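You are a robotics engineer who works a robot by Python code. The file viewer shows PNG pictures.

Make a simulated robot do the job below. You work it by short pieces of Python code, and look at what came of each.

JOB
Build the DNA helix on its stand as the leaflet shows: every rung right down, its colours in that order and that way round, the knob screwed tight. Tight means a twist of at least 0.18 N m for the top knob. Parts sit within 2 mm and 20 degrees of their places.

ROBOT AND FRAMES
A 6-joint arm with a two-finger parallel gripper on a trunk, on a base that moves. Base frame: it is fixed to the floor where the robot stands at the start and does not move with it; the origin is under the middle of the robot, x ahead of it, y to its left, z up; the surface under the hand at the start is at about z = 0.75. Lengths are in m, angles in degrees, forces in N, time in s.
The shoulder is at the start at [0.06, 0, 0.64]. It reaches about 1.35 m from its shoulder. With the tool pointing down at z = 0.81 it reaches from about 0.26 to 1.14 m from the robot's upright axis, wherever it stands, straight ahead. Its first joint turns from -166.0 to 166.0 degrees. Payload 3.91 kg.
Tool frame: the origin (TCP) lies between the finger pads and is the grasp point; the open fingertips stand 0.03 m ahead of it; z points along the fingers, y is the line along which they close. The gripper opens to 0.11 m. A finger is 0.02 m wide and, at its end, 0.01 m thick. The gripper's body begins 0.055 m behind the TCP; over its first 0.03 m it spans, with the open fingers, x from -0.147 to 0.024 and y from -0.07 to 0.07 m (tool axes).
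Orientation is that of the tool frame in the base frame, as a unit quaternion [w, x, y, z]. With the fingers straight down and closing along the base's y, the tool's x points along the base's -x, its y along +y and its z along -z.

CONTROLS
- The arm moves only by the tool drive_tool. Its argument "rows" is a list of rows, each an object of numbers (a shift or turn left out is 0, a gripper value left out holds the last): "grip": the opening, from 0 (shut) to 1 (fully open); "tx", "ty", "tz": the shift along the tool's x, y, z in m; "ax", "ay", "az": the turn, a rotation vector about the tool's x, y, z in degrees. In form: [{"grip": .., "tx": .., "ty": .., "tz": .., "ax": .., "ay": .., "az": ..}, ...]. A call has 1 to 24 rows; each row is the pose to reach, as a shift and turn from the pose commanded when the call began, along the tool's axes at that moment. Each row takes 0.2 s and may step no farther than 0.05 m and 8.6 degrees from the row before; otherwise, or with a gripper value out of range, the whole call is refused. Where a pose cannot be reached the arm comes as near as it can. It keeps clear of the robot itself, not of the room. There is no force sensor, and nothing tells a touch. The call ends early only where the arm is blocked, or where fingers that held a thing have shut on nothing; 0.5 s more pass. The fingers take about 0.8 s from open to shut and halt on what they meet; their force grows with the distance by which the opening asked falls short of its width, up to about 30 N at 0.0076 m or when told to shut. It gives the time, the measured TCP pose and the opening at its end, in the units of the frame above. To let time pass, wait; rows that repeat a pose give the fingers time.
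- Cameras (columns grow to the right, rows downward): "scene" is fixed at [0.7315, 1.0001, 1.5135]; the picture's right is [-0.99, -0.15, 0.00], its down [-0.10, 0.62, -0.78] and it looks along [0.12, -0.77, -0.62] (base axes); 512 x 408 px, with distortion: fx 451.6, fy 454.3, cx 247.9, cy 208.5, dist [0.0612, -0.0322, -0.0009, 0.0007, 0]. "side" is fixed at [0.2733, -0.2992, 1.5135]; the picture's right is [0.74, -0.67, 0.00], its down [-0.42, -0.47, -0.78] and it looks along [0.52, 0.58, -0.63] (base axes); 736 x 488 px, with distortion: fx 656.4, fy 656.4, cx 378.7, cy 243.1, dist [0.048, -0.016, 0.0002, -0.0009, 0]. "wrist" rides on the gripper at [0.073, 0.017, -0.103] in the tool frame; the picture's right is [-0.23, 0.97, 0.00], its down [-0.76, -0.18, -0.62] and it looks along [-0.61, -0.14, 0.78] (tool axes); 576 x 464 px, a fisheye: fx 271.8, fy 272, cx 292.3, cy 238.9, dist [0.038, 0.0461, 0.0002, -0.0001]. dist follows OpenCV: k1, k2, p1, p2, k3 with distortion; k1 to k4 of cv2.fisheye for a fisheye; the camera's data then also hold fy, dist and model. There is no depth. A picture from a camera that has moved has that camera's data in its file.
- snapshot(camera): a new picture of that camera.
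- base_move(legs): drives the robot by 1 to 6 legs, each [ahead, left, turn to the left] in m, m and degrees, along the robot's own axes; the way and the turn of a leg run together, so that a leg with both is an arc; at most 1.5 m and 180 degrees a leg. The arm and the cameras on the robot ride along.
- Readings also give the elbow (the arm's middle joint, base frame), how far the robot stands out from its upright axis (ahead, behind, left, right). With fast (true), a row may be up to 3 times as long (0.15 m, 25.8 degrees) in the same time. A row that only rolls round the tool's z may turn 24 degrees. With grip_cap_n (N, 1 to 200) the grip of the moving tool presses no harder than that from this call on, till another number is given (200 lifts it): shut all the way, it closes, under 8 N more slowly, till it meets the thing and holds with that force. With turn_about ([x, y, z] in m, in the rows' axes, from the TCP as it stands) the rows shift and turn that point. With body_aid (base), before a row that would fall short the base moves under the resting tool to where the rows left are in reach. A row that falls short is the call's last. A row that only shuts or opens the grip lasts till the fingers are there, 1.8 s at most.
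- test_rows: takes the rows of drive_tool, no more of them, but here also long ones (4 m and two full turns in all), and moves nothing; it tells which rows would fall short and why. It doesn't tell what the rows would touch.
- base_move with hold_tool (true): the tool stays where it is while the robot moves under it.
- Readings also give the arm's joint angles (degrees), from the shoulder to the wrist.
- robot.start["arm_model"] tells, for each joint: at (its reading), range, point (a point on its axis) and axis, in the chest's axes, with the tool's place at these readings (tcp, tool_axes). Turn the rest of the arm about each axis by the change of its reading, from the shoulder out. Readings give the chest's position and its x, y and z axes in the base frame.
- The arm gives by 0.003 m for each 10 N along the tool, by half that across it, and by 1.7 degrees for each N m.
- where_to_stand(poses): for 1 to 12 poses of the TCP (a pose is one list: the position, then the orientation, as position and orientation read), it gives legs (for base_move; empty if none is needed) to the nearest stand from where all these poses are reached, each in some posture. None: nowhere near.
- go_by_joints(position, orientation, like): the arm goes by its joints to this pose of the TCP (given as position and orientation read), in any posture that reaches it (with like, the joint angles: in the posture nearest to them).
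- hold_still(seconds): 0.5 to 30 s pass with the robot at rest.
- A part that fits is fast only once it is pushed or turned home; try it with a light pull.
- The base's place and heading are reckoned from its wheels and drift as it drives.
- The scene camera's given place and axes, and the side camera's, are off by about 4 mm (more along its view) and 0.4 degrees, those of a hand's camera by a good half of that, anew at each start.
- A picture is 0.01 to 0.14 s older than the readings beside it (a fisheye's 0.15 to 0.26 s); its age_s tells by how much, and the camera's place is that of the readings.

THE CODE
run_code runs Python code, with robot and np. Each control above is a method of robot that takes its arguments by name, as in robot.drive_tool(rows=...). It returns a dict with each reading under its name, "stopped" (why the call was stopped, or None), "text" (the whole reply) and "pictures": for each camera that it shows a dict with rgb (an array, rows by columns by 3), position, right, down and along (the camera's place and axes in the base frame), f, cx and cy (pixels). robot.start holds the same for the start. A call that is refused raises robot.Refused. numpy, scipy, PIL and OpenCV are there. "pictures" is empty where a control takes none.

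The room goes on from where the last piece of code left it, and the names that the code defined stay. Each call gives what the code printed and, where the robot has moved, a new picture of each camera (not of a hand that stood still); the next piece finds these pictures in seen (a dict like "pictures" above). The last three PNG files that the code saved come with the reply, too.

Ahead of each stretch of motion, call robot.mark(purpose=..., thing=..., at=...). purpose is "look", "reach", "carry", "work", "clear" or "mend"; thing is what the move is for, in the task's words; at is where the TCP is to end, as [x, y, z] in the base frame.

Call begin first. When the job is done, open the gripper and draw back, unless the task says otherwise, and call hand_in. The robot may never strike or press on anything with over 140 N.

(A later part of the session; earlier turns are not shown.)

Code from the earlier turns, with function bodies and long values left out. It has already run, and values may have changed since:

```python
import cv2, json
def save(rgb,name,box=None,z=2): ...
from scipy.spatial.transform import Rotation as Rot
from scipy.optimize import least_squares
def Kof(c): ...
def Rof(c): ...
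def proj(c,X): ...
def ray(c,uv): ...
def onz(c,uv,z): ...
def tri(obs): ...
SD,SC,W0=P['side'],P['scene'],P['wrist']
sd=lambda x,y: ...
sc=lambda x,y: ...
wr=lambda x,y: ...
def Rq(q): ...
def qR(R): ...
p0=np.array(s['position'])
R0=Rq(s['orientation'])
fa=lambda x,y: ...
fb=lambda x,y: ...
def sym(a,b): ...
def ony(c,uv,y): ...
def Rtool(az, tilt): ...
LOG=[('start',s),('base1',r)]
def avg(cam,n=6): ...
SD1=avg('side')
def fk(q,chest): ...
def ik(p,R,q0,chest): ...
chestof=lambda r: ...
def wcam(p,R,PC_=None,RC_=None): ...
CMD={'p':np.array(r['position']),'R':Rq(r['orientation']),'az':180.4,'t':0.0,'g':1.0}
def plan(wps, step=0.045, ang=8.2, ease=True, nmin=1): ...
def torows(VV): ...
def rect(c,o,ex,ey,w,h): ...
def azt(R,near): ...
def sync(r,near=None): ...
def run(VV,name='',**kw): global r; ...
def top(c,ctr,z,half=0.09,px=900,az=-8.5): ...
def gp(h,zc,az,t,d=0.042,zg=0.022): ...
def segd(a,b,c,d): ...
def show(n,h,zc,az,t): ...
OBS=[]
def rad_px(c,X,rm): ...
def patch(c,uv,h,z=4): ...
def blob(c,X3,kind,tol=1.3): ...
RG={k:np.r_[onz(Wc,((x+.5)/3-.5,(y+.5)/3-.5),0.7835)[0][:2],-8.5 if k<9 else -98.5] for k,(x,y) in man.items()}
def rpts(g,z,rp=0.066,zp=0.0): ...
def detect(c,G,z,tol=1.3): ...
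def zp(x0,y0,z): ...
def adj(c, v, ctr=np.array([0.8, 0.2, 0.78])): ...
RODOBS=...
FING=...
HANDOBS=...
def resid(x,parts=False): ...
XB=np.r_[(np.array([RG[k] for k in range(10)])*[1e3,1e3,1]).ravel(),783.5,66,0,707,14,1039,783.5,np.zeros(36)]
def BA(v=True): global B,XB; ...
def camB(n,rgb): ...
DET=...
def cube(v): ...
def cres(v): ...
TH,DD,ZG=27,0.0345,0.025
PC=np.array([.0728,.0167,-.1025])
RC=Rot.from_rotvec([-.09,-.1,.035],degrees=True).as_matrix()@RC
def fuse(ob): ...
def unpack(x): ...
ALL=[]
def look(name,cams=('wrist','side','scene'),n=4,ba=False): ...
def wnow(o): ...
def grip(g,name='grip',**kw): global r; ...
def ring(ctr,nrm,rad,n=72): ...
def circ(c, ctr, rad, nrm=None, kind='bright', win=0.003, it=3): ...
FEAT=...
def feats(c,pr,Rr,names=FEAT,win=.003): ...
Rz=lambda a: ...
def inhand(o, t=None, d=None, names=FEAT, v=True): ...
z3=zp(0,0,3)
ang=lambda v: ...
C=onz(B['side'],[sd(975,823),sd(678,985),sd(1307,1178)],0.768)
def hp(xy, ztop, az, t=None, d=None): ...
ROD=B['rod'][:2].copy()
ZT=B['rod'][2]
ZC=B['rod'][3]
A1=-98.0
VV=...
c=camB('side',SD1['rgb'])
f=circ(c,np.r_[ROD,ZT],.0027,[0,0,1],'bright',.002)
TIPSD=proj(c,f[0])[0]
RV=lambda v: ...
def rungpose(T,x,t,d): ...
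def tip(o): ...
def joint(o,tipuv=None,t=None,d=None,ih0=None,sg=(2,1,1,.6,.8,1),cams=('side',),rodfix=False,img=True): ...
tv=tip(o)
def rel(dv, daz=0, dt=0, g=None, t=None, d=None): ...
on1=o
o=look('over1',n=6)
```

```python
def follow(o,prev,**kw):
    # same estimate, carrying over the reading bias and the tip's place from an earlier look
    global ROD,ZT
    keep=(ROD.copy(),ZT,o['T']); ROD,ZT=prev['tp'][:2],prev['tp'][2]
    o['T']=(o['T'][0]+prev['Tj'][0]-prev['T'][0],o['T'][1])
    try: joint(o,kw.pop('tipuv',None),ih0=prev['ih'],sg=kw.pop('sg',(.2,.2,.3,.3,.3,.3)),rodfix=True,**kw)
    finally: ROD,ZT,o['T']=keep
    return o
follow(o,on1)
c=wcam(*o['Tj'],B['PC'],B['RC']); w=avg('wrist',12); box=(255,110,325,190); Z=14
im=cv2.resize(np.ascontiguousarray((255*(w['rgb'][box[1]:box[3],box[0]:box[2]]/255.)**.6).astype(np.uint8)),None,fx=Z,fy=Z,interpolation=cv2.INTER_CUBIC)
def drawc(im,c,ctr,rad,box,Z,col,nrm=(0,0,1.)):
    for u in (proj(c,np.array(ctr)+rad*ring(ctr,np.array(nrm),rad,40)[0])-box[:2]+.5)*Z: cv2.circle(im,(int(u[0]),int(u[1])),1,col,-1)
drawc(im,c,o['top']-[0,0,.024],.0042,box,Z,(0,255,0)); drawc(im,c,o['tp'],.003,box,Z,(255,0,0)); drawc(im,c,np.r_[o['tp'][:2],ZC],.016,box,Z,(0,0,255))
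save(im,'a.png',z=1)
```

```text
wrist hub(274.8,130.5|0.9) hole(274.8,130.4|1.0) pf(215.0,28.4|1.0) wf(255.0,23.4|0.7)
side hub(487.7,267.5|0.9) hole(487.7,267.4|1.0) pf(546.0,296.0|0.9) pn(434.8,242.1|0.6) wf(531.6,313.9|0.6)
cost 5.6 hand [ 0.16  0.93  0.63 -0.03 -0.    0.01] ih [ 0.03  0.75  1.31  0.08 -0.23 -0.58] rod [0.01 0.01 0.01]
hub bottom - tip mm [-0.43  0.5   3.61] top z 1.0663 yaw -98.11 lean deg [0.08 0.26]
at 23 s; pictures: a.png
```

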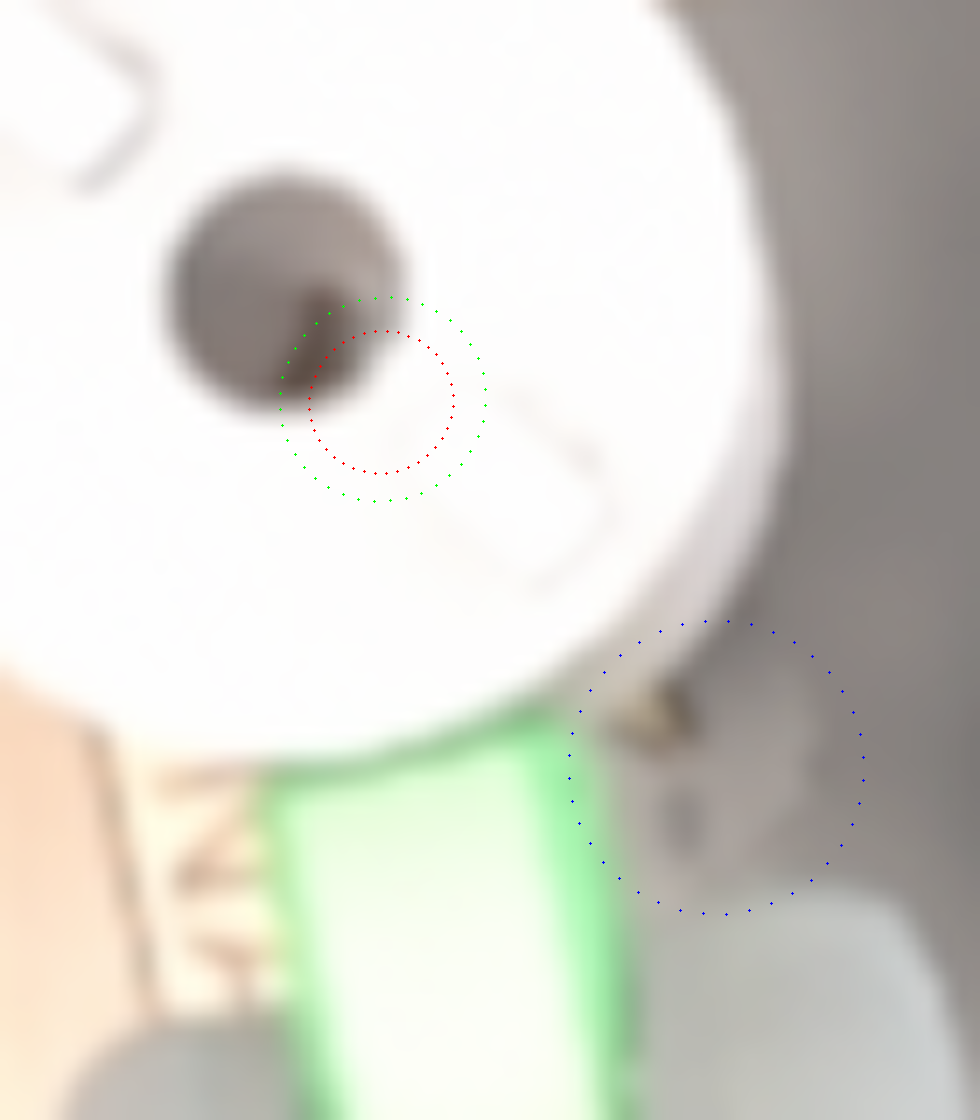

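```python
z4=zp(180,0,4)
c=wnow(on1)
print('stand',onz(c,[z4(554,364),z4(637,769)],.768),' expected (0.6317,-0.0602) (0.654,0.1044)')
print('table corner',onz(c,[z4(669,125)],.75),onz(B[1],[z3(1490,637)],.75),onz(B['scene'],[sc(1268,317)],.75))
print('far table corner',onz(c,[(47,143)],.75),onz(B['scene'],[sc(215,138)],.75))
print('knob',onz(c,[z4(103,1108)],.77),onz(B[1],[z3(685,137)],.77),onz(B[0],[(287,165)],.77))
b=blob(c,rpts(RG[9],B['z'])[1],'p',2.0); print('h9 purple',b,proj(c,rpts(RG[9],B['z'])[1]))
for X,uv in [([.6317,-.0602,.768],z4(554,364)),([.654,.1044,.768],z4(637,769)),(np.r_[ROD,ZT],tv)]: print(uv-proj(c,X)[0])
print(on1['T'],on1['wrist']['along'],c['along'])
save(on1['wrist']['rgb'],'a.png',(0,0,480,320),3)
```

```text
stand [[ 0.6275 -0.0616  0.768 ]
 [ 0.6508  0.1038  0.768 ]]  expected (0.6317,-0.0602) (0.654,0.1044)
table corner [[ 0.5412 -0.1551  0.75  ]] [[ 0.5472 -0.1534  0.75  ]] [[ 0.545  -0.1503  0.75  ]]
far table corner [[ 1.2236 -0.2435  0.75  ]] [[ 1.2301 -0.2396  0.75  ]]
knob [[0.9226 0.1685 0.77  ]] [[0.9242 0.1721 0.77  ]] [[0.9271 0.172  0.77  ]]
h9 purple [170.0516 294.6693] [[170.5467 296.2555]]
[ 2.2037 -1.6187]
[ 1.7539 -0.9996]
[ 1.8191 -5.0526]
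(array([0.6911, 0.0926, 1.0836]), array([[-0.1247, -0.99  , -0.0655],
       [-0.8823,  0.1408, -0.4492],
       [ 0.4539,  0.0018, -0.891 ]])) [ 0.1642  0.1635 -0.9728] [ 0.1654  0.1675 -0.9719]
at 23 s; pictures: a.png
```

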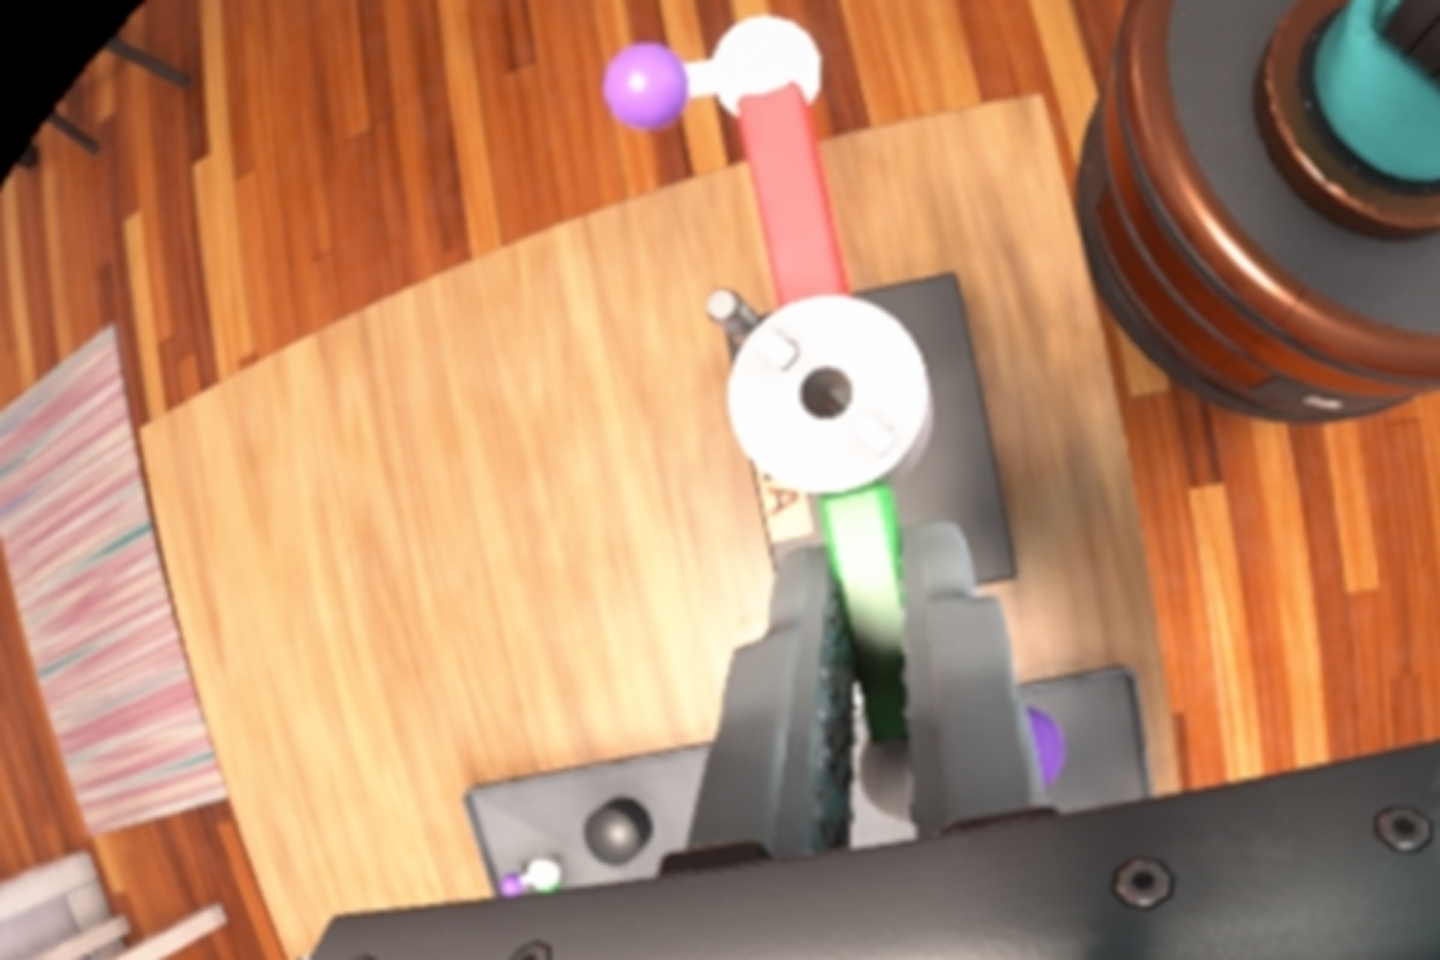

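```python
byname=lambda n:[a for a in ALL+OBS if a['name']==n][-1]
VIEWS={a['name']:a for a in OBS}
for n in('near1','over1'): VIEWS[n]=byname(n)
z8=zp(220,70,8)
PTS={ # name: (start, z prior or None, [(view,uv,sigma)])
'tip':(np.r_[ROD,ZT],None,[('side',TIPSD,.25),('scene',zp(300,10,8)(215,760),.7),('way1',z3(1536,367),1.),('near1',tv,.25)]),
'col':(np.r_[ROD,ZC],None,[('side',zp(420,270,7)(322,1140),.7),('scene',sc(984,417),.7),('way1',z3(1159,436),.8)]),
'sA':([.78,.087,.768],None,[('side',sd(975,823),.8),('way1',z3(953,338),.8)]),
'sB':([.757,-.078,.768],None,[('side',sd(1307,1178),.8),('way1',z3(1294,282),.8),('scene',sc(903,328),.8)]),
'sC':([.632,-.06,.768],None,[('way1',z3(1331,540),.8),('scene',sc(1123,367),.8),('near1',z4(554,364),.8),('over1',z8(903,268),.8)]),
'sD':([.654,.104,.768],None,[('side',sd(678,985),.8),('near1',z4(637,769),.8)]),
'tA':([.545,-.152,.75],None,[('way1',z3(1490,637),.8),('scene',sc(1268,317),.8),('near1',z4(669,125),.8)]),
'tB':([1.23,-.24,.75],None,[('scene',sc(215,138),.8),('near1',z3(141,428),.8)])}
VIEWS['near1']['det']=[(9,1,b)]
HELD={}
def addheld(key,o,t,d,ih0,cams=('side',)):
    pr,Rr=rungpose(o['T'],np.array(ih0,float),t,d); e=HELD.setdefault(key,{'t':t,'d':d,'zg':ZG,'obs':[]})
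    for n in ('wrist',)+tuple(cams):
        c=wnow(o) if n=='wrist' else camB(n,o[n]['rgb'])
        for k,a in feats(c,pr,Rr).items():
            if a[2]>.55: e['obs'].append((o['name'],n,k,a[0],(.25 if k[0]!='w' else .5)/a[2]**2))
for n in('near1','over1'): addheld(1,VIEWS[n],TH,DD,on1['ih'])
PAR={'rg':XB[:30].copy(),'sh':XB[30:33].copy(),'cam':XB[37:43].copy(),'side':XB[43:49].copy(),'scene':XB[49:55].copy(),'fl':XB[55:58].copy(),'w0':XB[58:64].copy(),'w1':XB[64:73].copy()}
PRI={'cam':[2]*3+[.25]*3,'side':[4]*3+[.4]*3,'scene':[4]*3+[.4]*3,'fl':[3,30,30],'w0':[.8]*3+[.15]*3,'w1':[.8]*3+[.15]*3+[3,30,30]}
def build(Q):
    B={'rg':Q['rg'].reshape(10,3)*[1e-3,1e-3,1]}; B['z'],B['rp'],B['zp']=Q['sh']*1e-3
    B['PC']=PC+Q['cam'][:3]*1e-3; B['RC']=RV(Q['cam'][3:])@RC
    B['side']=adj(SD,np.r_[Q['side'],Q['fl']]); B['scene']=adj(SC,np.r_[Q['scene'],Q['fl']])
    B['w0']=adj(wcam(p0,R0,B['PC'],B['RC']),np.r_[Q['w0'],Q['fl']]); B['w1']=adj(wcam(np.array(LOG[1][1]['position']),Rq(LOG[1][1]['orientation']),B['PC'],B['RC']),Q['w1'])
    for n,ob in VIEWS.items():
        v=Q['v',n]; B['T',n]=(ob['T'][0]+v[:3]*1e-3,RV(v[3:])@ob['T'][1]); B[n]=wcam(*B['T',n],B['PC'],B['RC'])
    for n in PTS: B['P',n]=Q['P',n]*1e-3
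    return B
def res2(Q):
    B=build(Q); X=np.array([rpts(g,B['z'],B['rp'],B['zp']) for g in B['rg']]); out={}
    for n,D in list(DET.items())+[(n,ob['det']) for n,ob in VIEWS.items()]:
        if D: out[n]=((proj(B[n],[X[k,j] for k,j,_ in D])-[b for _,_,b in D])/.25).ravel()
    for k,(_,_,L) in PTS.items(): out[k]=np.concatenate([(proj(B[n],B['P',k])[0]-uv)/sg for n,uv,sg in L])
    S=np.array([Q['P',k] for k in('sA','sB','sC','sD')])
    out['shape']=np.r_[(Q['P','tip']-Q['P','col'])[:2]/.3,(S.mean(0)-Q['P','col'])[:2]/.5,(S[:,2]-S[:,2].mean())/.3,(Q['P','tA'][2]-Q['P','tB'][2])/1]
    c=wcam(np.zeros(3),np.eye(3),B['PC'],B['RC']); out['fing']=np.concatenate([(proj(c,a)[0]-uv)/2 for a,uv in FING])
    out['hand']=np.concatenate([(proj(B[n],B['T',OBS[i]['name']][0]+B['T',OBS[i]['name']][1]@a)[0]-uv)/1.5 for i,n,a,uv in HANDOBS])
    for key,e in HELD.items():
        x=Q['h',key]; pn,Rn=gp((0,0),-.012,0,e['t'],e['d'],e['zg']),Rtool(0,e['t']); Rx=RV(x[3:]); L=[]
        for vn,n,k,uv,sg in e['obs']:
            T=B['T',vn]; L.append((proj(B[vn if n=='wrist' else n],T[0]+T[1]@Rn.T@(x[:3]*1e-3-pn+Rx@np.array(FEAT[k][0])))[0]-uv)/sg)
        out['held%s'%key]=np.r_[np.concatenate(L),x/[2,.4,2,.4,.8,.5]]
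    out['prior']=np.concatenate([Q[k]/PRI[k] for k in PRI]+[Q['v',n]/[.6,.6,.6,.1,.1,.1] for n in VIEWS])
    return out
def BA2(v=True):
    global B,ROD,ZT,ZC
    for n in VIEWS: PAR.setdefault(('v',n),np.zeros(6))
    for n in PTS: PAR.setdefault(('P',n),np.array(PTS[n][0])*1e3)
    for n in HELD: PAR.setdefault(('h',n),np.zeros(6))
    keys=list(PAR); idx=np.cumsum([len(PAR[k]) for k in keys])[:-1]; x0=np.concatenate([PAR[k] for k in keys])
    un=lambda x:dict(zip(keys,np.split(x0+x,idx)))
    o_=least_squares(lambda x:np.concatenate(list(res2(un(x-1)).values())),np.ones(len(x0)),loss='soft_l1',f_scale=1.5,max_nfev=12,diff_step=1e-4)
    PAR.update(un(o_.x-1)); B=build(PAR)
    for k in range(10): RG[k]=B['rg'][k]
    ROD=B['P','tip'][:2].copy(); ZT=B['P','tip'][2]; ZC=B['P','col'][2]
    print({k:round(float(np.sqrt((a**2).mean())),2) for k,a in res2(PAR).items()})
    for k in keys[1:]: print(k,PAR[k].round(2))
BA2(); print(B['rg'])
joint(on1,tv,ih0=PAR['h',1]); follow(o,on1);
```

```text
{'side': 0.57, 'scene': 0.46, 'w0': 0.6, 'w1': 0.85, 'base2': 0.65, 'way1': 0.44, 'pre1': 0.42, 'down1': 0.83, 'near1': 0.82, 'tip': 2.67, 'col': 0.84, 'sA': 0.56, 'sB': 0.73, 'sC': 2.01, 'sD': 0.86, 'tA': 1.0, 'tB': 0.52, 'shape': 0.59, 'fing': 0.81, 'hand': 0.98, 'held1': 0.7, 'prior': 0.75}
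sh [775.97  65.99   0.44]
cam [-1.99 -0.8   2.08  0.22 -0.24 -0.27]
side [ 5.05  0.27 -3.99 -0.14  0.15 -0.1 ]
scene [-1.06  3.93  0.2   0.13  0.05  0.04]
fl [ 1.34  1.11 16.02]
w0 [-0.11 -0.1  -0.32  0.07  0.13 -0.11]
w1 [-0.02  0.01 -0.34  0.14  0.22 -0.05  0.72 -3.14 10.22]
('v', 'base2') [ 0.12 -0.24  0.04 -0.11 -0.08  0.02]
('v', 'way1') [-0.08 -0.13 -0.15 -0.03  0.07 -0.03]
('v', 'pre1') [ 0.61  0.13  0.45  0.06 -0.05 -0.09]
('v', 'down1') [-0.05  0.29 -0.18  0.07 -0.05  0.05]
('v', 'near1') [ 0.81  0.65  0.32  0.02 -0.07  0.36]
('v', 'over1') [ 0.22  0.51  0.5  -0.    0.02  0.02]
('P', 'tip') [ 705.29   13.76 1036.8 ]
('P', 'col') [705.5   13.97 780.  ]
('P', 'sA') [779.95  87.06 767.98]
('P', 'sB') [756.95 -78.01 767.98]
('P', 'sC') [631.92 -60.07 768.01]
('P', 'sD') [653.91 104.06 767.99]
('P', 'tA') [ 545.03 -152.08  750.02]
('P', 'tB') [1229.98 -240.02  749.99]
('h', 1) [-0.39  0.81  1.22  0.05 -0.23 -0.51]
[[   0.7029    0.2034   -8.0367]
 [   0.7104    0.2608   -7.9305]
 [   0.7179    0.3183   -7.8888]
 [   0.7252    0.3758   -7.8755]
 [   0.7329    0.4334   -7.9427]
 [   0.8808    0.2387   -7.9359]
 [   0.8883    0.2963   -8.046 ]
 [   0.8956    0.3536   -8.0057]
 [   0.9655    0.4167   -8.1896]
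 [   1.0024    0.2493 -101.5677]]
wrist hub(274.9,130.5|0.9) hole(274.9,130.5|1.0) pf(215.0,28.4|1.0) wf(255.0,23.5|0.7)
side hub(452.5,251.0|1.0) hole(452.4,251.1|1.0) pf(507.9,278.5|1.0) pn(401.5,226.6|0.7) wf(493.4,296.4|0.8)
cost 9.3 hand [ 1.13  0.69  0.29 -0.01  0.    0.06] ih [-0.35  0.83  1.09  0.1  -0.31 -0.51] rod [-0.73 -0.75  0.9 ]
hub bottom - tip mm [-17.85  34.95  13.05] top z 1.0748 yaw -98.54 lean deg [0.05 0.32]
wrist hub(274.8,130.5|0.9) hole(274.8,130.4|1.0) pf(215.1,28.4|1.0) wf(255.0,23.4|0.7)
side hub(487.7,267.5|0.9) hole(487.7,267.4|1.0) pf(546.0,296.0|0.9) pn(434.0,242.2|0.6) wf(531.6,313.9|0.6)
cost 4.3 hand [-0.27  0.32 -0.04 -0.    0.    0.  ] ih [-0.32  0.84  1.02  0.08 -0.25 -0.55] rod [-0.02  0.02 -0.  ]
hub bottom - tip mm [-0.99  0.3   4.04] top z 1.0657 yaw -98.08 lean deg [0.09 0.25]
at 23 s; pictures: none, as the robot has not moved
```

```python
def gn(f,x,it=4,cs=2.0):
    for _ in range(it):
        r0=f(x); J=np.array([(f(x+e*1e-3)-r0)/1e-3 for e in np.eye(len(x))]).T; dx=np.zeros(len(x)); w=np.ones(len(r0))
        for _ in range(8):
            dx=-np.linalg.solve(J.T@(J*w[:,None])+1e-6*np.eye(len(x)),J.T@(w*r0)); w=1/np.sqrt(1+((r0+J@dx)/cs)**2)
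        x=x+dx
        if abs(dx).max()<.02: break
    return x,np.sqrt(np.diag(np.linalg.pinv(J.T@(J*w[:,None]))))
def BA2(v=True):
    global B,ROD,ZT,ZC
    for n in VIEWS: PAR.setdefault(('v',n),np.zeros(6))
    for n in PTS: PAR.setdefault(('P',n),np.array(PTS[n][0])*1e3)
    for n in HELD: PAR.setdefault(('h',n),np.zeros(6))
    keys=list(PAR); idx=np.cumsum([len(PAR[k]) for k in keys])[:-1]; x0=np.concatenate([PAR[k] for k in keys])
    un=lambda x:dict(zip(keys,np.split(x,idx)))
    x,sdv=gn(lambda x:np.concatenate(list(res2(un(x)).values())),x0); sdv=un(sdv)
    PAR.update(un(x)); B=build(PAR)
    for k in range(10): RG[k]=B['rg'][k]
    ROD=B['P','tip'][:2].copy(); ZT=B['P','tip'][2]; ZC=B['P','col'][2]
    print({k:round(float(np.sqrt((a**2).mean())),2) for k,a in res2(PAR).items()})
    for k in keys[1:]: print(k,PAR[k].round(2),'+-',sdv[k].round(2))
BA2(); print(B['rg'])
joint(on1,tv,ih0=PAR['h',1]); follow(o,on1);
```

```text
{'side': 0.56, 'scene': 0.46, 'w0': 0.58, 'w1': 0.85, 'base2': 0.62, 'way1': 0.43, 'pre1': 0.37, 'down1': 0.74, 'near1': 0.5, 'tip': 0.79, 'col': 0.85, 'sA': 0.3, 'sB': 0.54, 'sC': 1.41, 'sD': 0.56, 'tA': 0.49, 'tB': 0.21, 'shape': 0.21, 'fing': 1.06, 'hand': 0.84, 'held1': 0.59, 'prior': 0.65}
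sh [777.28  66.04   0.44] +- [0.85 0.1  0.09]
cam [-1.87 -0.14  0.84  0.22 -0.23 -0.21] +- [0.46 0.31 0.67 0.07 0.06 0.1 ]
side [ 4.35  0.09 -3.85 -0.1   0.08 -0.1 ] +- [1.86 1.74 1.3  0.06 0.05 0.14]
scene [-0.19  5.23  1.32  0.08  0.08  0.02] +- [2.4  1.94 1.83 0.1  0.09 0.14]
fl [ 1.27 -0.05 15.22] +- [0.14 1.24 1.39]
w0 [-0.15 -0.17 -0.4   0.03  0.07 -0.06] +- [0.78 0.78 0.62 0.13 0.1  0.13]
w1 [-0.    0.01 -0.28  0.1   0.19  0.    0.67 -3.89  9.43] +- [0.8  0.8  0.55 0.09 0.08 0.15 0.17 1.8  1.36]
('v', 'base2') [-0.01 -1.02  0.24 -0.04  0.01  0.02] +- [0.49 0.54 0.46 0.08 0.08 0.06]
('v', 'way1') [-0.74 -0.42 -0.15  0.02  0.06 -0.04] +- [0.37 0.38 0.39 0.07 0.06 0.05]
('v', 'pre1') [ 0.27  0.18  0.87  0.03  0.01 -0.08] +- [0.36 0.35 0.39 0.07 0.07 0.06]
('v', 'down1') [-0.4   0.4  -0.17  0.11 -0.06  0.06] +- [0.35 0.35 0.4  0.07 0.07 0.06]
('v', 'near1') [ 0.79  0.36 -0.3  -0.   -0.02  0.19] +- [0.43 0.4  0.41 0.08 0.07 0.08]
('v', 'over1') [ 0.1   0.27  0.09  0.09  0.04 -0.02] +- [0.47 0.43 0.48 0.1  0.1  0.1 ]
('P', 'tip') [ 703.91   12.99 1037.82] +- [0.48 0.42 0.81]
('P', 'col') [703.99  13.02 780.63] +- [0.52 0.47 1.59]
('P', 'sA') [778.87  87.16 767.78] +- [0.98 0.91 1.4 ]
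('P', 'sB') [755.45 -78.94 767.81] +- [0.99 0.87 1.39]
('P', 'sC') [629.65 -62.1  767.76] +- [0.93 1.02 1.41]
('P', 'sD') [652.24 104.87 767.79] +- [0.96 0.99 1.41]
('P', 'tA') [ 542.62 -156.09  747.23] +- [1.57 2.25 3.07]
('P', 'tB') [1230.55 -245.7   747.25] +- [3.53 3.41 3.05]
('h', 1) [-0.64  0.27  1.86  0.05 -0.37 -0.61] +- [0.34 0.27 0.76 0.38 0.24 0.15]
[[   0.702     0.2029   -8.1186]
 [   0.7096    0.2603   -8.0063]
 [   0.7172    0.3179   -7.9567]
 [   0.7246    0.3754   -7.9428]
 [   0.7323    0.4331   -8.0148]
 [   0.88      0.238    -8.0063]
 [   0.8876    0.2957   -8.1223]
 [   0.895     0.353    -8.0724]
 [   0.965     0.4161   -8.291 ]
 [   1.0017    0.2485 -101.6579]]
wrist hub(274.8,130.5|0.9) hole(274.9,130.5|1.0) pf(215.0,28.4|1.0) wf(255.0,23.5|0.7)
side hub(452.5,251.0|1.0) hole(452.4,251.1|1.0) pf(507.9,278.5|1.0) pn(401.2,226.9|0.8) wf(493.4,296.4|0.8)
cost 6.9 hand [0.52 0.1  0.11 0.   0.01 0.06] ih [-0.64  0.28  1.72  0.12 -0.55 -0.57] rod [-0.48 -0.28  0.46]
hub bottom - tip mm [-17.85  34.92  12.91] top z 1.0752 yaw -98.61 lean deg [0.06 0.55]
wrist hub(274.8,130.5|0.9) hole(274.8,130.4|1.0) pf(215.0,28.4|1.0) wf(255.0,23.4|0.7)
side hub(487.7,267.5|0.9) hole(487.7,267.4|1.0) pf(546.0,296.0|0.9) pn(434.1,242.3|0.6) wf(531.6,313.9|0.6)
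cost 4.1 hand [-0.27  0.24 -0.06  0.01  0.   -0.01] ih [-0.62  0.29  1.71  0.1  -0.47 -0.63] rod [-0.02  0.02 -0.  ]
hub bottom - tip mm [-0.99  0.2   3.94] top z 1.0662 yaw -98.18 lean deg [0.1  0.46]
at 23 s; pictures: none, as the robot has not moved
```

```python
ov1=o
run(plan([rel([.001,-.0002,-.002],dt=-.3),rel([.001,-.0002,-.014],dt=-.3)],step=.004,ease=False),'thread1')
o=look('thread1',n=6); follow(o,on1,sg=(.5,.3,1,.5,3,.5))
save(o['wrist']['rgb'],'a.png',(220,70,340,190),8)
save(o['side']['rgb'],'b.png',(420,210,580,350),6)
```

```text
thread1 t 24.4 pos [0.7086, 0.0575, 1.0611] err mm [-1.7  3.   1. ] deg [-0.18  0.22 -0.1 ] w 0.011 q [-9.5, 8.1, 0.0, 84.0, -21.3, 104.2, -53.9]
thread1 fused [0.7087 0.0575 1.0603] err [-1.6  3.   0.2] [-0.13  0.2  -0.02]
wrist hub(274.8,130.5|0.9) hole(274.9,130.6|0.8) pf(215.0,28.5|0.9) wf(254.9,23.5|0.7)
side hub(487.3,277.4|0.9) hole(487.4,277.4|1.0) pf(544.7,306.0|0.9) pn(434.8,251.5|0.7) wf(530.7,323.7|0.7)
cost 3.2 hand [0.09 0.01 0.09 0.   0.   0.01] ih [-0.7   0.28  1.95  0.12 -0.31 -0.58] rod [-0.02  0.02 -0.  ]
hub bottom - tip mm [  0.28   0.03 -10.21] top z 1.0521 yaw -98.04 lean deg [0.08 0.15]
at 24 s; pictures: scene, wrist, side, a.png, b.png
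```

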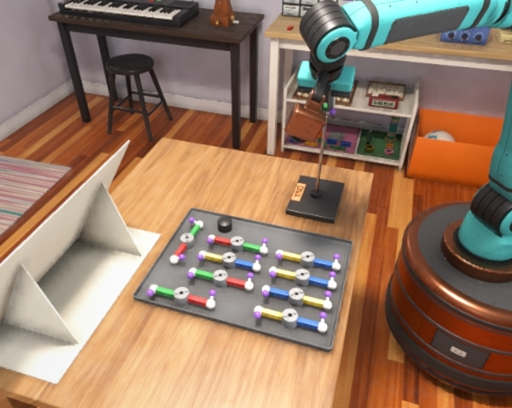

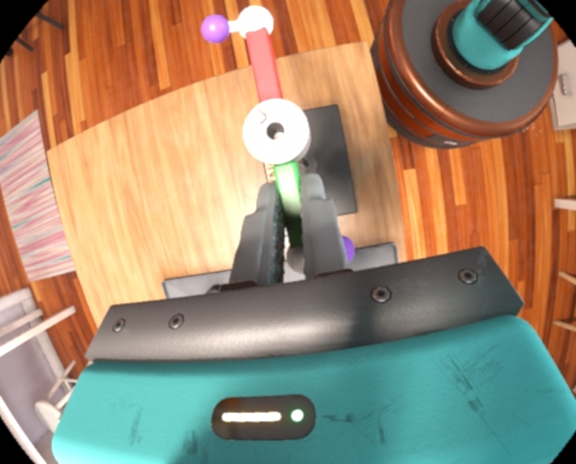

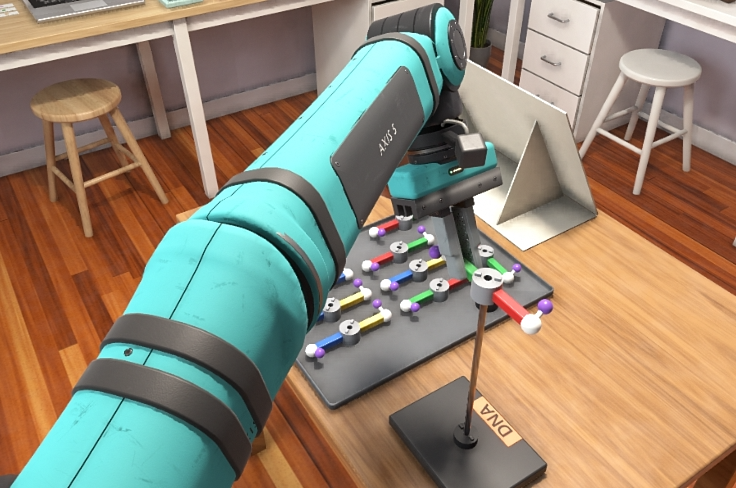

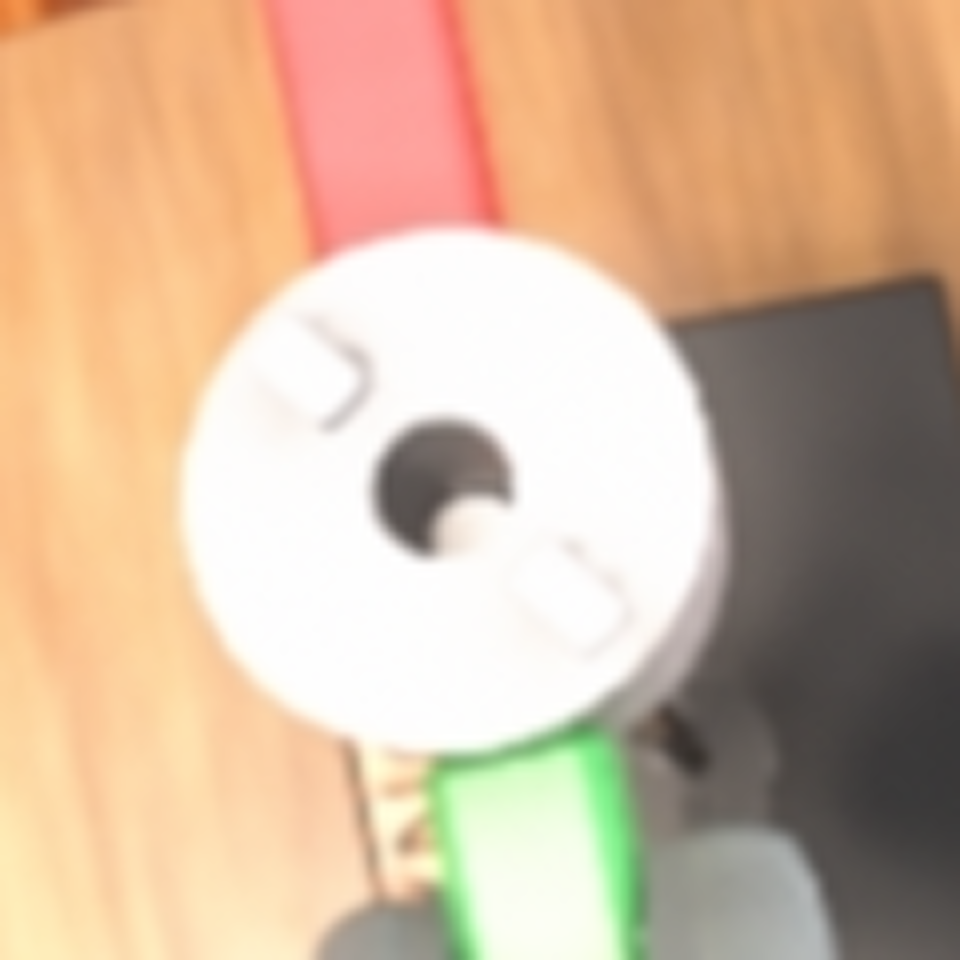

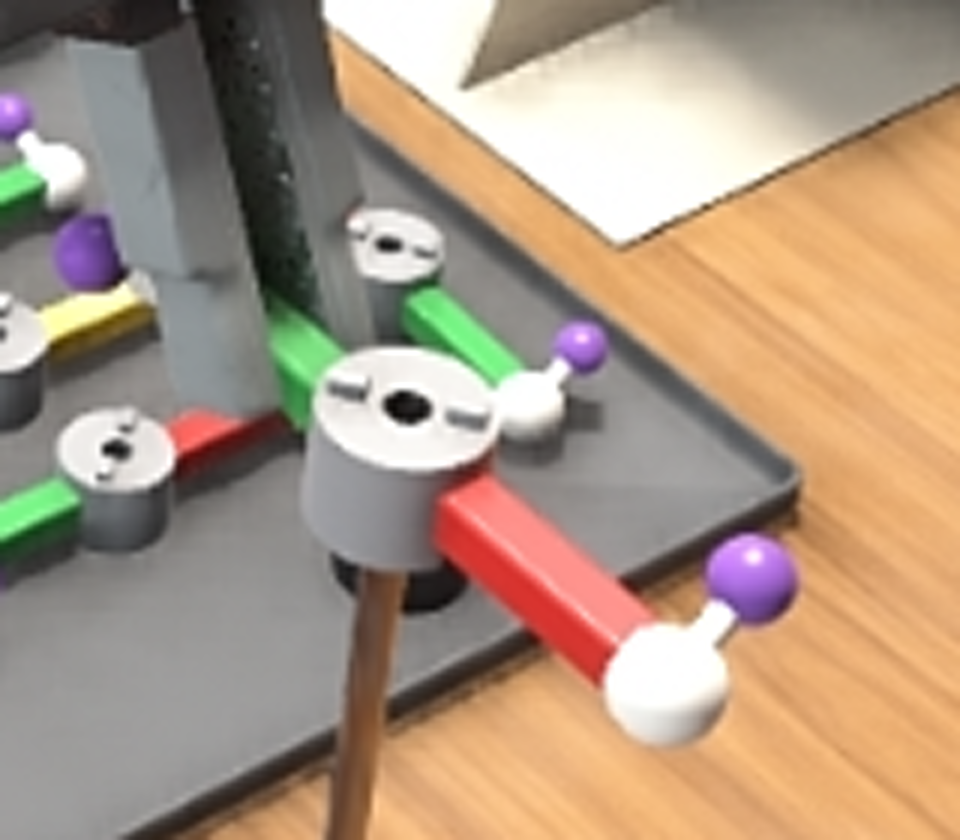

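```python
run(plan([rel([0,0,-.12])],step=.02),'slide1a')
o=look('slide1a',n=4); follow(o,on1,sg=(.5,.3,1,.5,3,.5))
c=camB('side',o['side']['rgb']); f=circ(c,np.r_[ROD,ZT],.003,[0,0,1],'bright',.002); print('side tip',f,proj(c,f[0])-TIPSD)
save(o['wrist']['rgb'],'a.png',(60,0,420,290),3)
save(o['side']['rgb'],'b.png',(360,200,580,480),4)
```

```text
STOPPED time: 26.2
position: [0.7104, 0.0576, 0.9946]
orientation: [-0.154, -0.644, 0.738, -0.13]
gripper_width: 0.0111
joint angles: [-8.6, 7.8, 0.0, 90.8, -18.0, 95.9, -51.7]
elbow: [0.2459, -0.1412, 1.223]
joints allow a turn about the tool's z of: [220.0, -120.0]
robot x, y, heading: [0.0801, -0.2224, 21.4]
stands out: [0.823, 0.305, 0.305, 0.305]
chest position: [0.1372, -0.2012, 0.6393]
chest axes: [[0.9306, 0.366, -0.003], [-0.366, 0.9306, -0.0002], [0.0028, 0.0013, 1.0]]
stopped in row 7: the arm was blocked; the commanded pose is now the measured one
Traceback (most recent call last):
  File "code27", line 2, in <module>
    run(plan([rel([0,0,-.12])],step=.02),'slide1a')
    ~~~^^^^^^^^^^^^^^^^^^^^^^^^^^^^^^^^^^^^^^^^^^^^
  File "code9", line 16, in run
    print('STOPPED',r['text']); LOG.append((name+'!',r)); sync(r,v[3]); raise RuntimeError(r['stopped'])
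                                                                        ^^^^^^^^^^^^^^^^^^^^^^^^^^^^^^^^
RuntimeError: stopped in row 7: the arm was blocked; the commanded pose is now the measured one
at 26 s; pictures: scene, wrist, side
```

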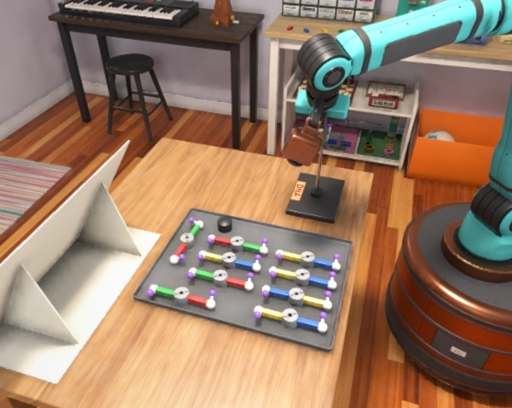

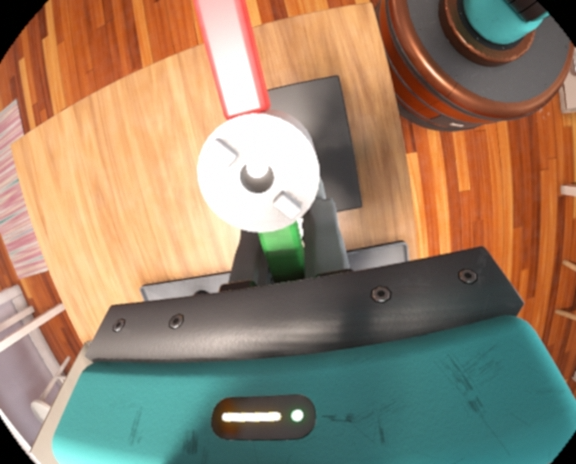

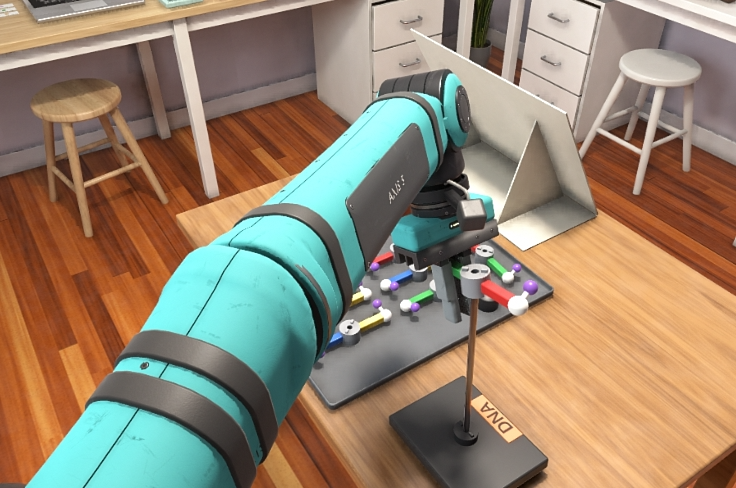

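```python
o=look('jam',n=8)
save(o['wrist']['rgb'],'a.png',(150,60,390,300),4)
save(np.hstack([o['side']['rgb'][180:488,370:570],byname('thread1')['side']['rgb'][180:488,370:570]]),'b.png',z=4)
save(np.hstack([o['scene']['rgb'][80:240,270:370],byname('thread1')['scene']['rgb'][80:240,270:370]]),'c.png',z=7)
```

```text
jam fused [0.7101 0.0583 0.9938] err [-0.3  0.7 -0.8] [ 0.11 -0.05 -0.02]
at 26 s; pictures: a.png, b.png, c.png
```

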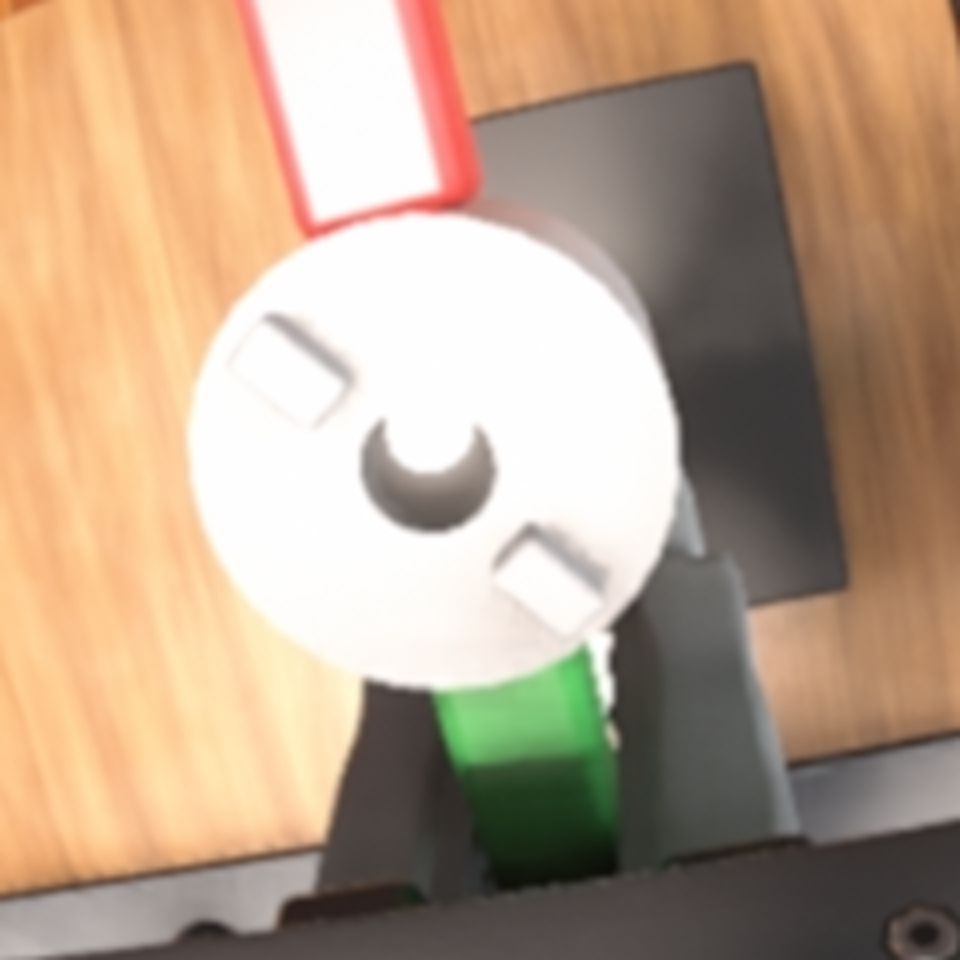

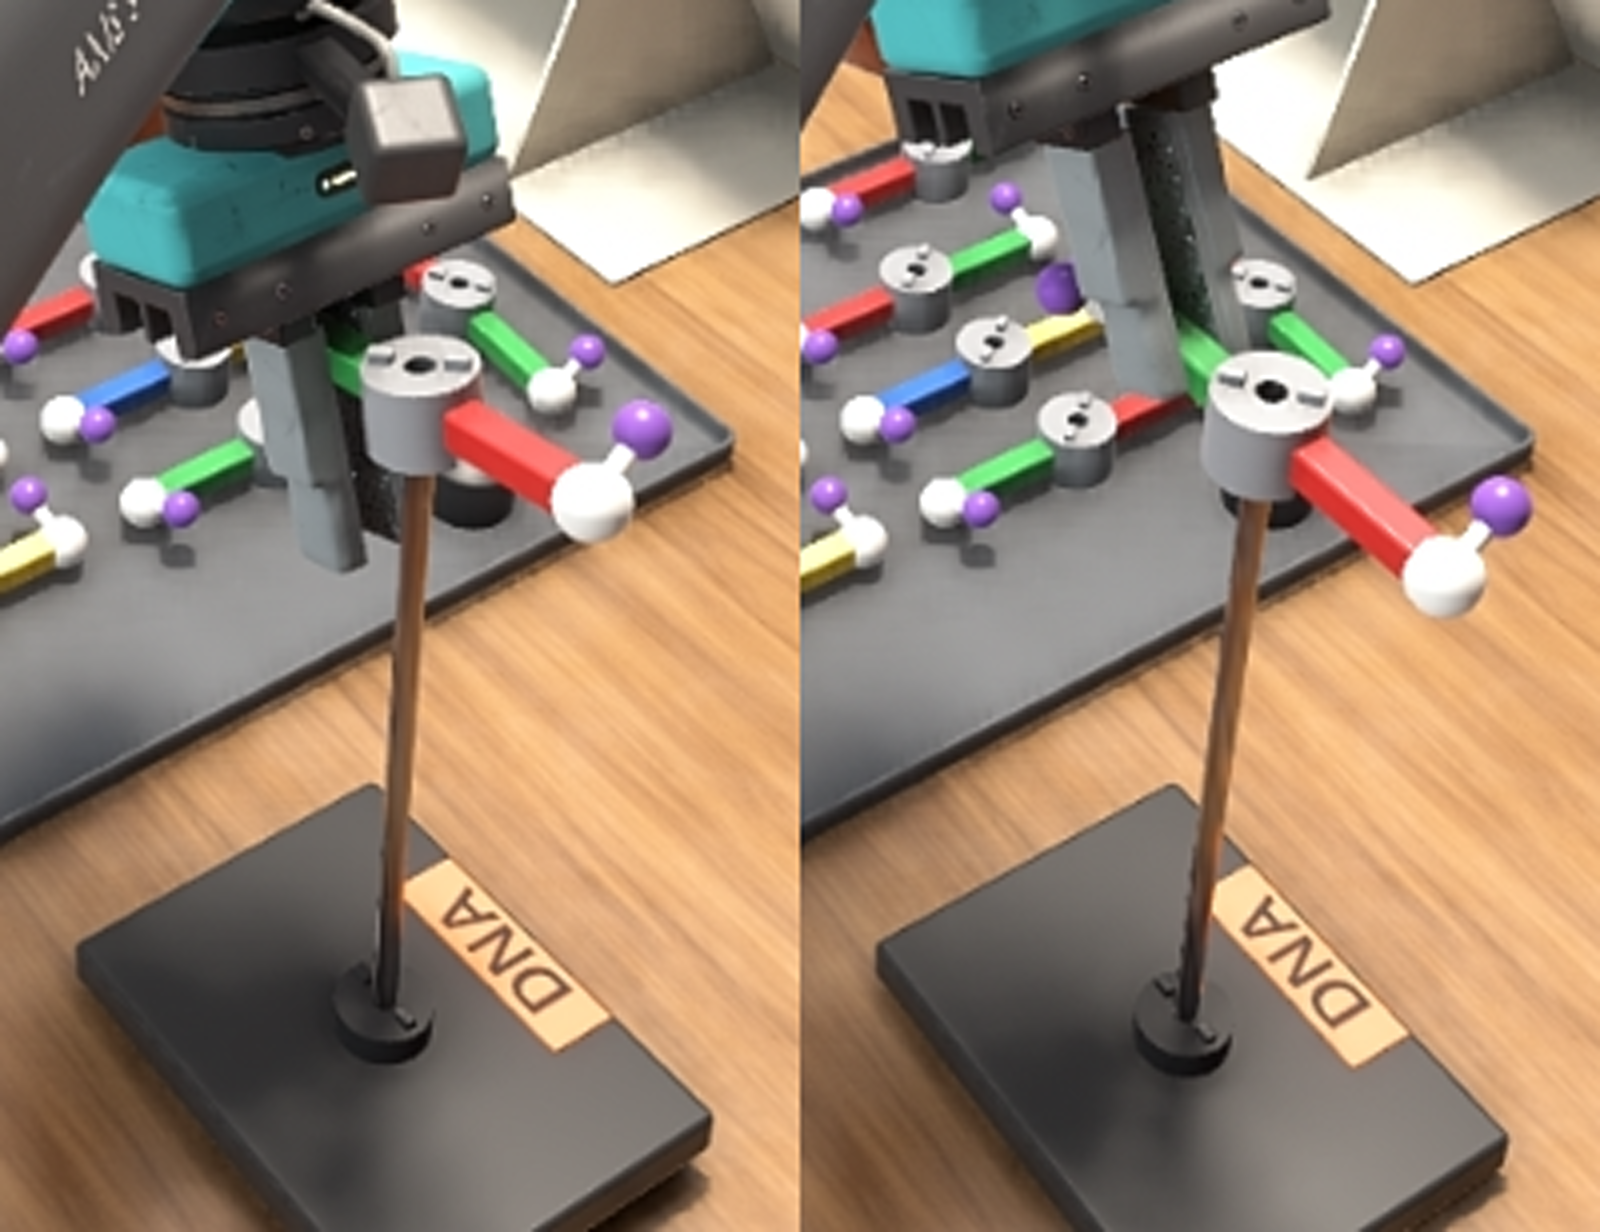

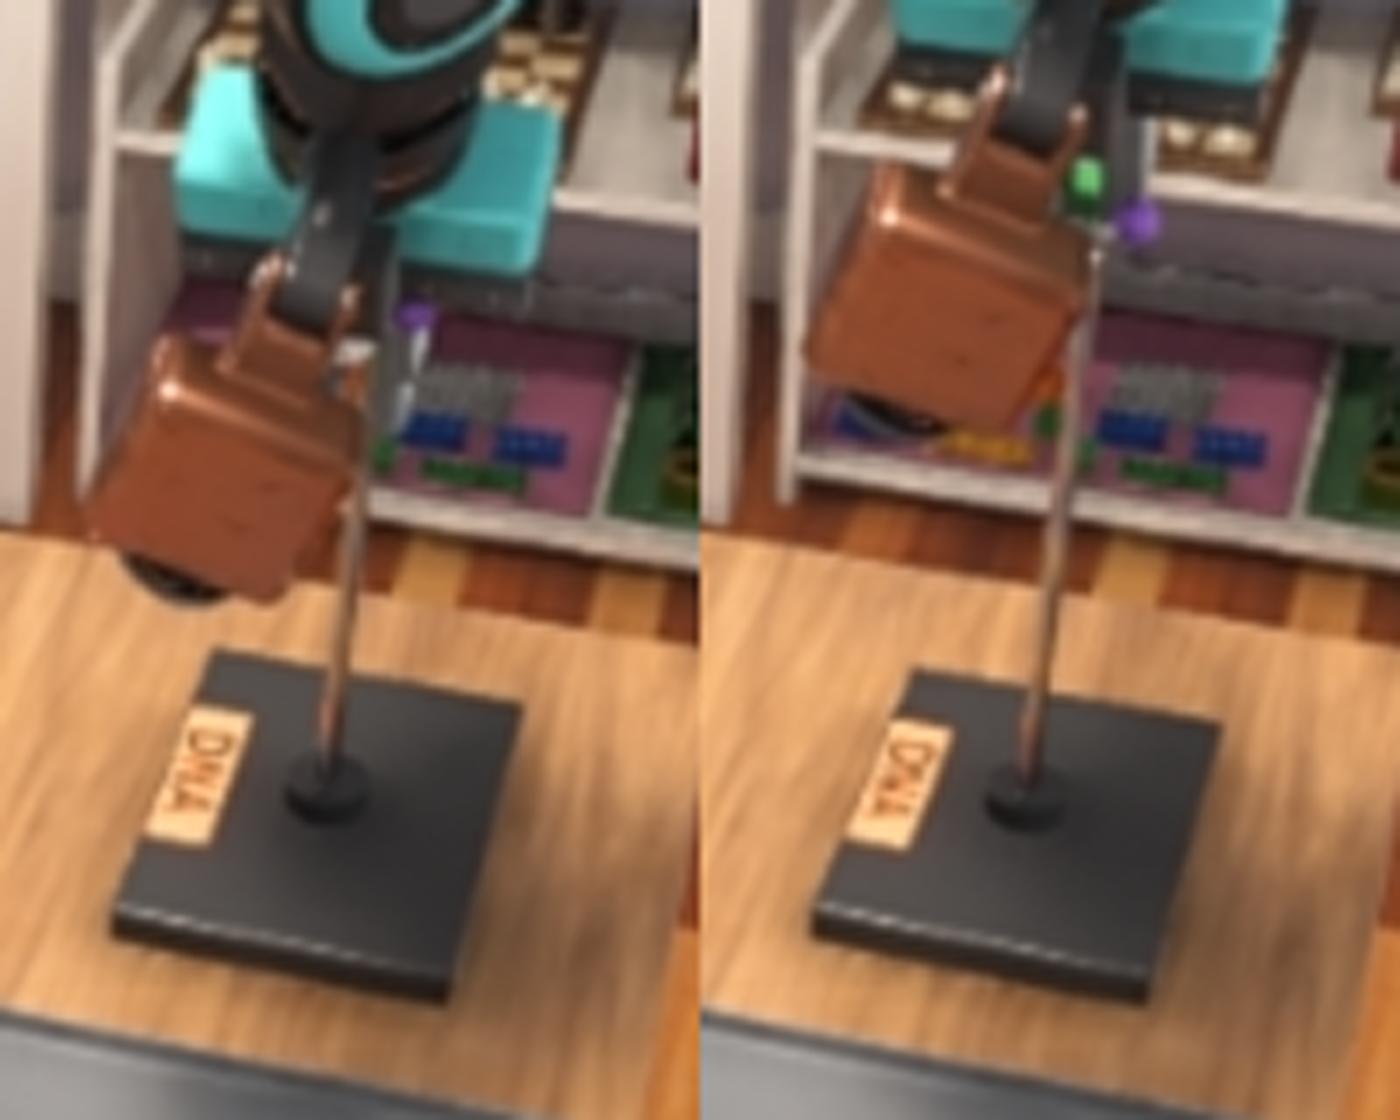

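```python
oj=o; cw=wnow(o); cs=camB('side',o['side']['rgb']); za=zp(150,60,4); zb=zp(370,180,4)
man=[(cw,[0,0,0],za(429,465)),(cs,[0,0,0],zb(421,365)),(cs,FEAT['pf'][0],zb(643,429)),(cs,FEAT['wf'][0],zb(592,503)),(cw,[.0108*.809,.0108*.588,.002],za(288,371)),(cw,[-.0108*.809,-.0108*.588,.002],za(548,588))]
f=lambda x:np.concatenate([proj(c,x[:3]*1e-3+Rz(-98)@RV(x[3:])@np.array(X))[0]-uv for c,X,uv in man])
x,_=gn(f,np.array([706,28,1055,0,-12,0.]),8); print(x,f(x).round(1))
pr,Rr=x[:3]*1e-3,Rz(-98)@RV(x[3:])
Fw=feats(cw,pr,Rr,['hub','hole']); Fs=feats(cs,pr,Rr,['hub','hole','pf','wf']); print(Fw,Fs)
ft=circ(cw,pr-.012*Rr[:,2]+.001*Rr[:,0]+.002*Rr[:,1],.0033,Rr[:,2],'bright',.002); print(ft); tuv=proj(cw,ft[0])[0]; print(tuv,za(428,428))
# stand pose
piv=(B['P','sA']+B['P','sD'])/2-[0,0,.018]
ob=[(cs,'sA',zb(373,783)),(cs,'sB',zb(712,1113)),(cs,'sD',zb(78,945)),(cs,'col',zb(386,1000)),(cw,'sC',za(753,60)),(cw,'sD',za(849,589)),(cw,'tip',tuv),(B['scene'],'sB',zp(270,80,7)(214,650)),(B['scene'],'sC',zp(270,80,7)(526,705))]
tf=lambda y,X:piv+y[:3]*1e-3+Rz(-8)@RV(y[3:])@Rz(8)@(X-piv)
g=lambda y:np.r_[np.concatenate([proj(c,tf(y,B['P',k]))[0]-uv for c,k,uv in ob]),y[2]*3]
y,_=gn(g,np.zeros(6),6); print('stand',y,g(y).round(1))
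tp=tf(y,B['P','tip']); print('tip',tp,'in rung frame mm',(Rr.T@(tp-pr)*1e3).round(2)); ax=tp-tf(y,B['P','col']); ax/=np.linalg.norm(ax); print('rod dir in rung',Rr.T@ax)
print('hub top in tool',o['T'][1].T@(pr-o['T'][0]),'rung x in tool',o['T'][1].T@Rr[:,0])
save(OBS[1]['wrist']['rgb'],'a.png',(450,100,530,150),14)
save(byname('down1')['side']['rgb'],'b.png',(465,275,510,335),16)
```

```text
[ 706.5377   33.7053 1045.4839   -7.0081  -14.5302    0.2262] [-0.4  0.7 -1.2 -0.   0.   0.4 -0.6 -0.4 -0.2 -0.1  0.2 -0.8]
{'hub': (array([256.3219, 179.6866]), np.float64(0.017086474810630775), np.float64(0.5833333333333334)), 'hole': (array([256.2067, 176.5487]), np.float64(0.004529377710162368), np.float64(0.75))} {'hole': (array([473.8511, 270.6872]), np.float64(0.005101029868262666), np.float64(0.6805555555555556)), 'pf': (array([529.9516, 286.405 ]), np.float64(0.006851593778094433), np.float64(0.8611111111111112)), 'wf': (array([517.6007, 305.1569]), np.float64(0.009965423791053835), np.float64(0.7361111111111112))}
(array([0.7083, 0.0308, 1.0334]), np.float64(0.0034472948137643203), np.float64(0.5694444444444444))
[256.3496 167.4163] [256.625 166.625]
stand [ 0.9396  0.2673 -0.067  -3.5655 -0.1029 -0.3673] [ 0.1 -0.9 -0.6  0.8 -0.9 -1.1 -1.2 -0.3 -0.8 -1.1 -1.  -0.9  0.  -0.   0.2 -0.4 -0.3 -0.3 -0.2]
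tip [0.7064 0.0313 1.0424] in rung frame mm [ 1.56  0.57 -3.54]
rod dir in rung [ 0.1894 -0.1235  0.9741]
hub top in tool [ 0.0432  0.0005 -0.0377] rung x in tool [ 0.9885 -0.0157  0.1504]
at 26 s; pictures: a.png, b.png
```

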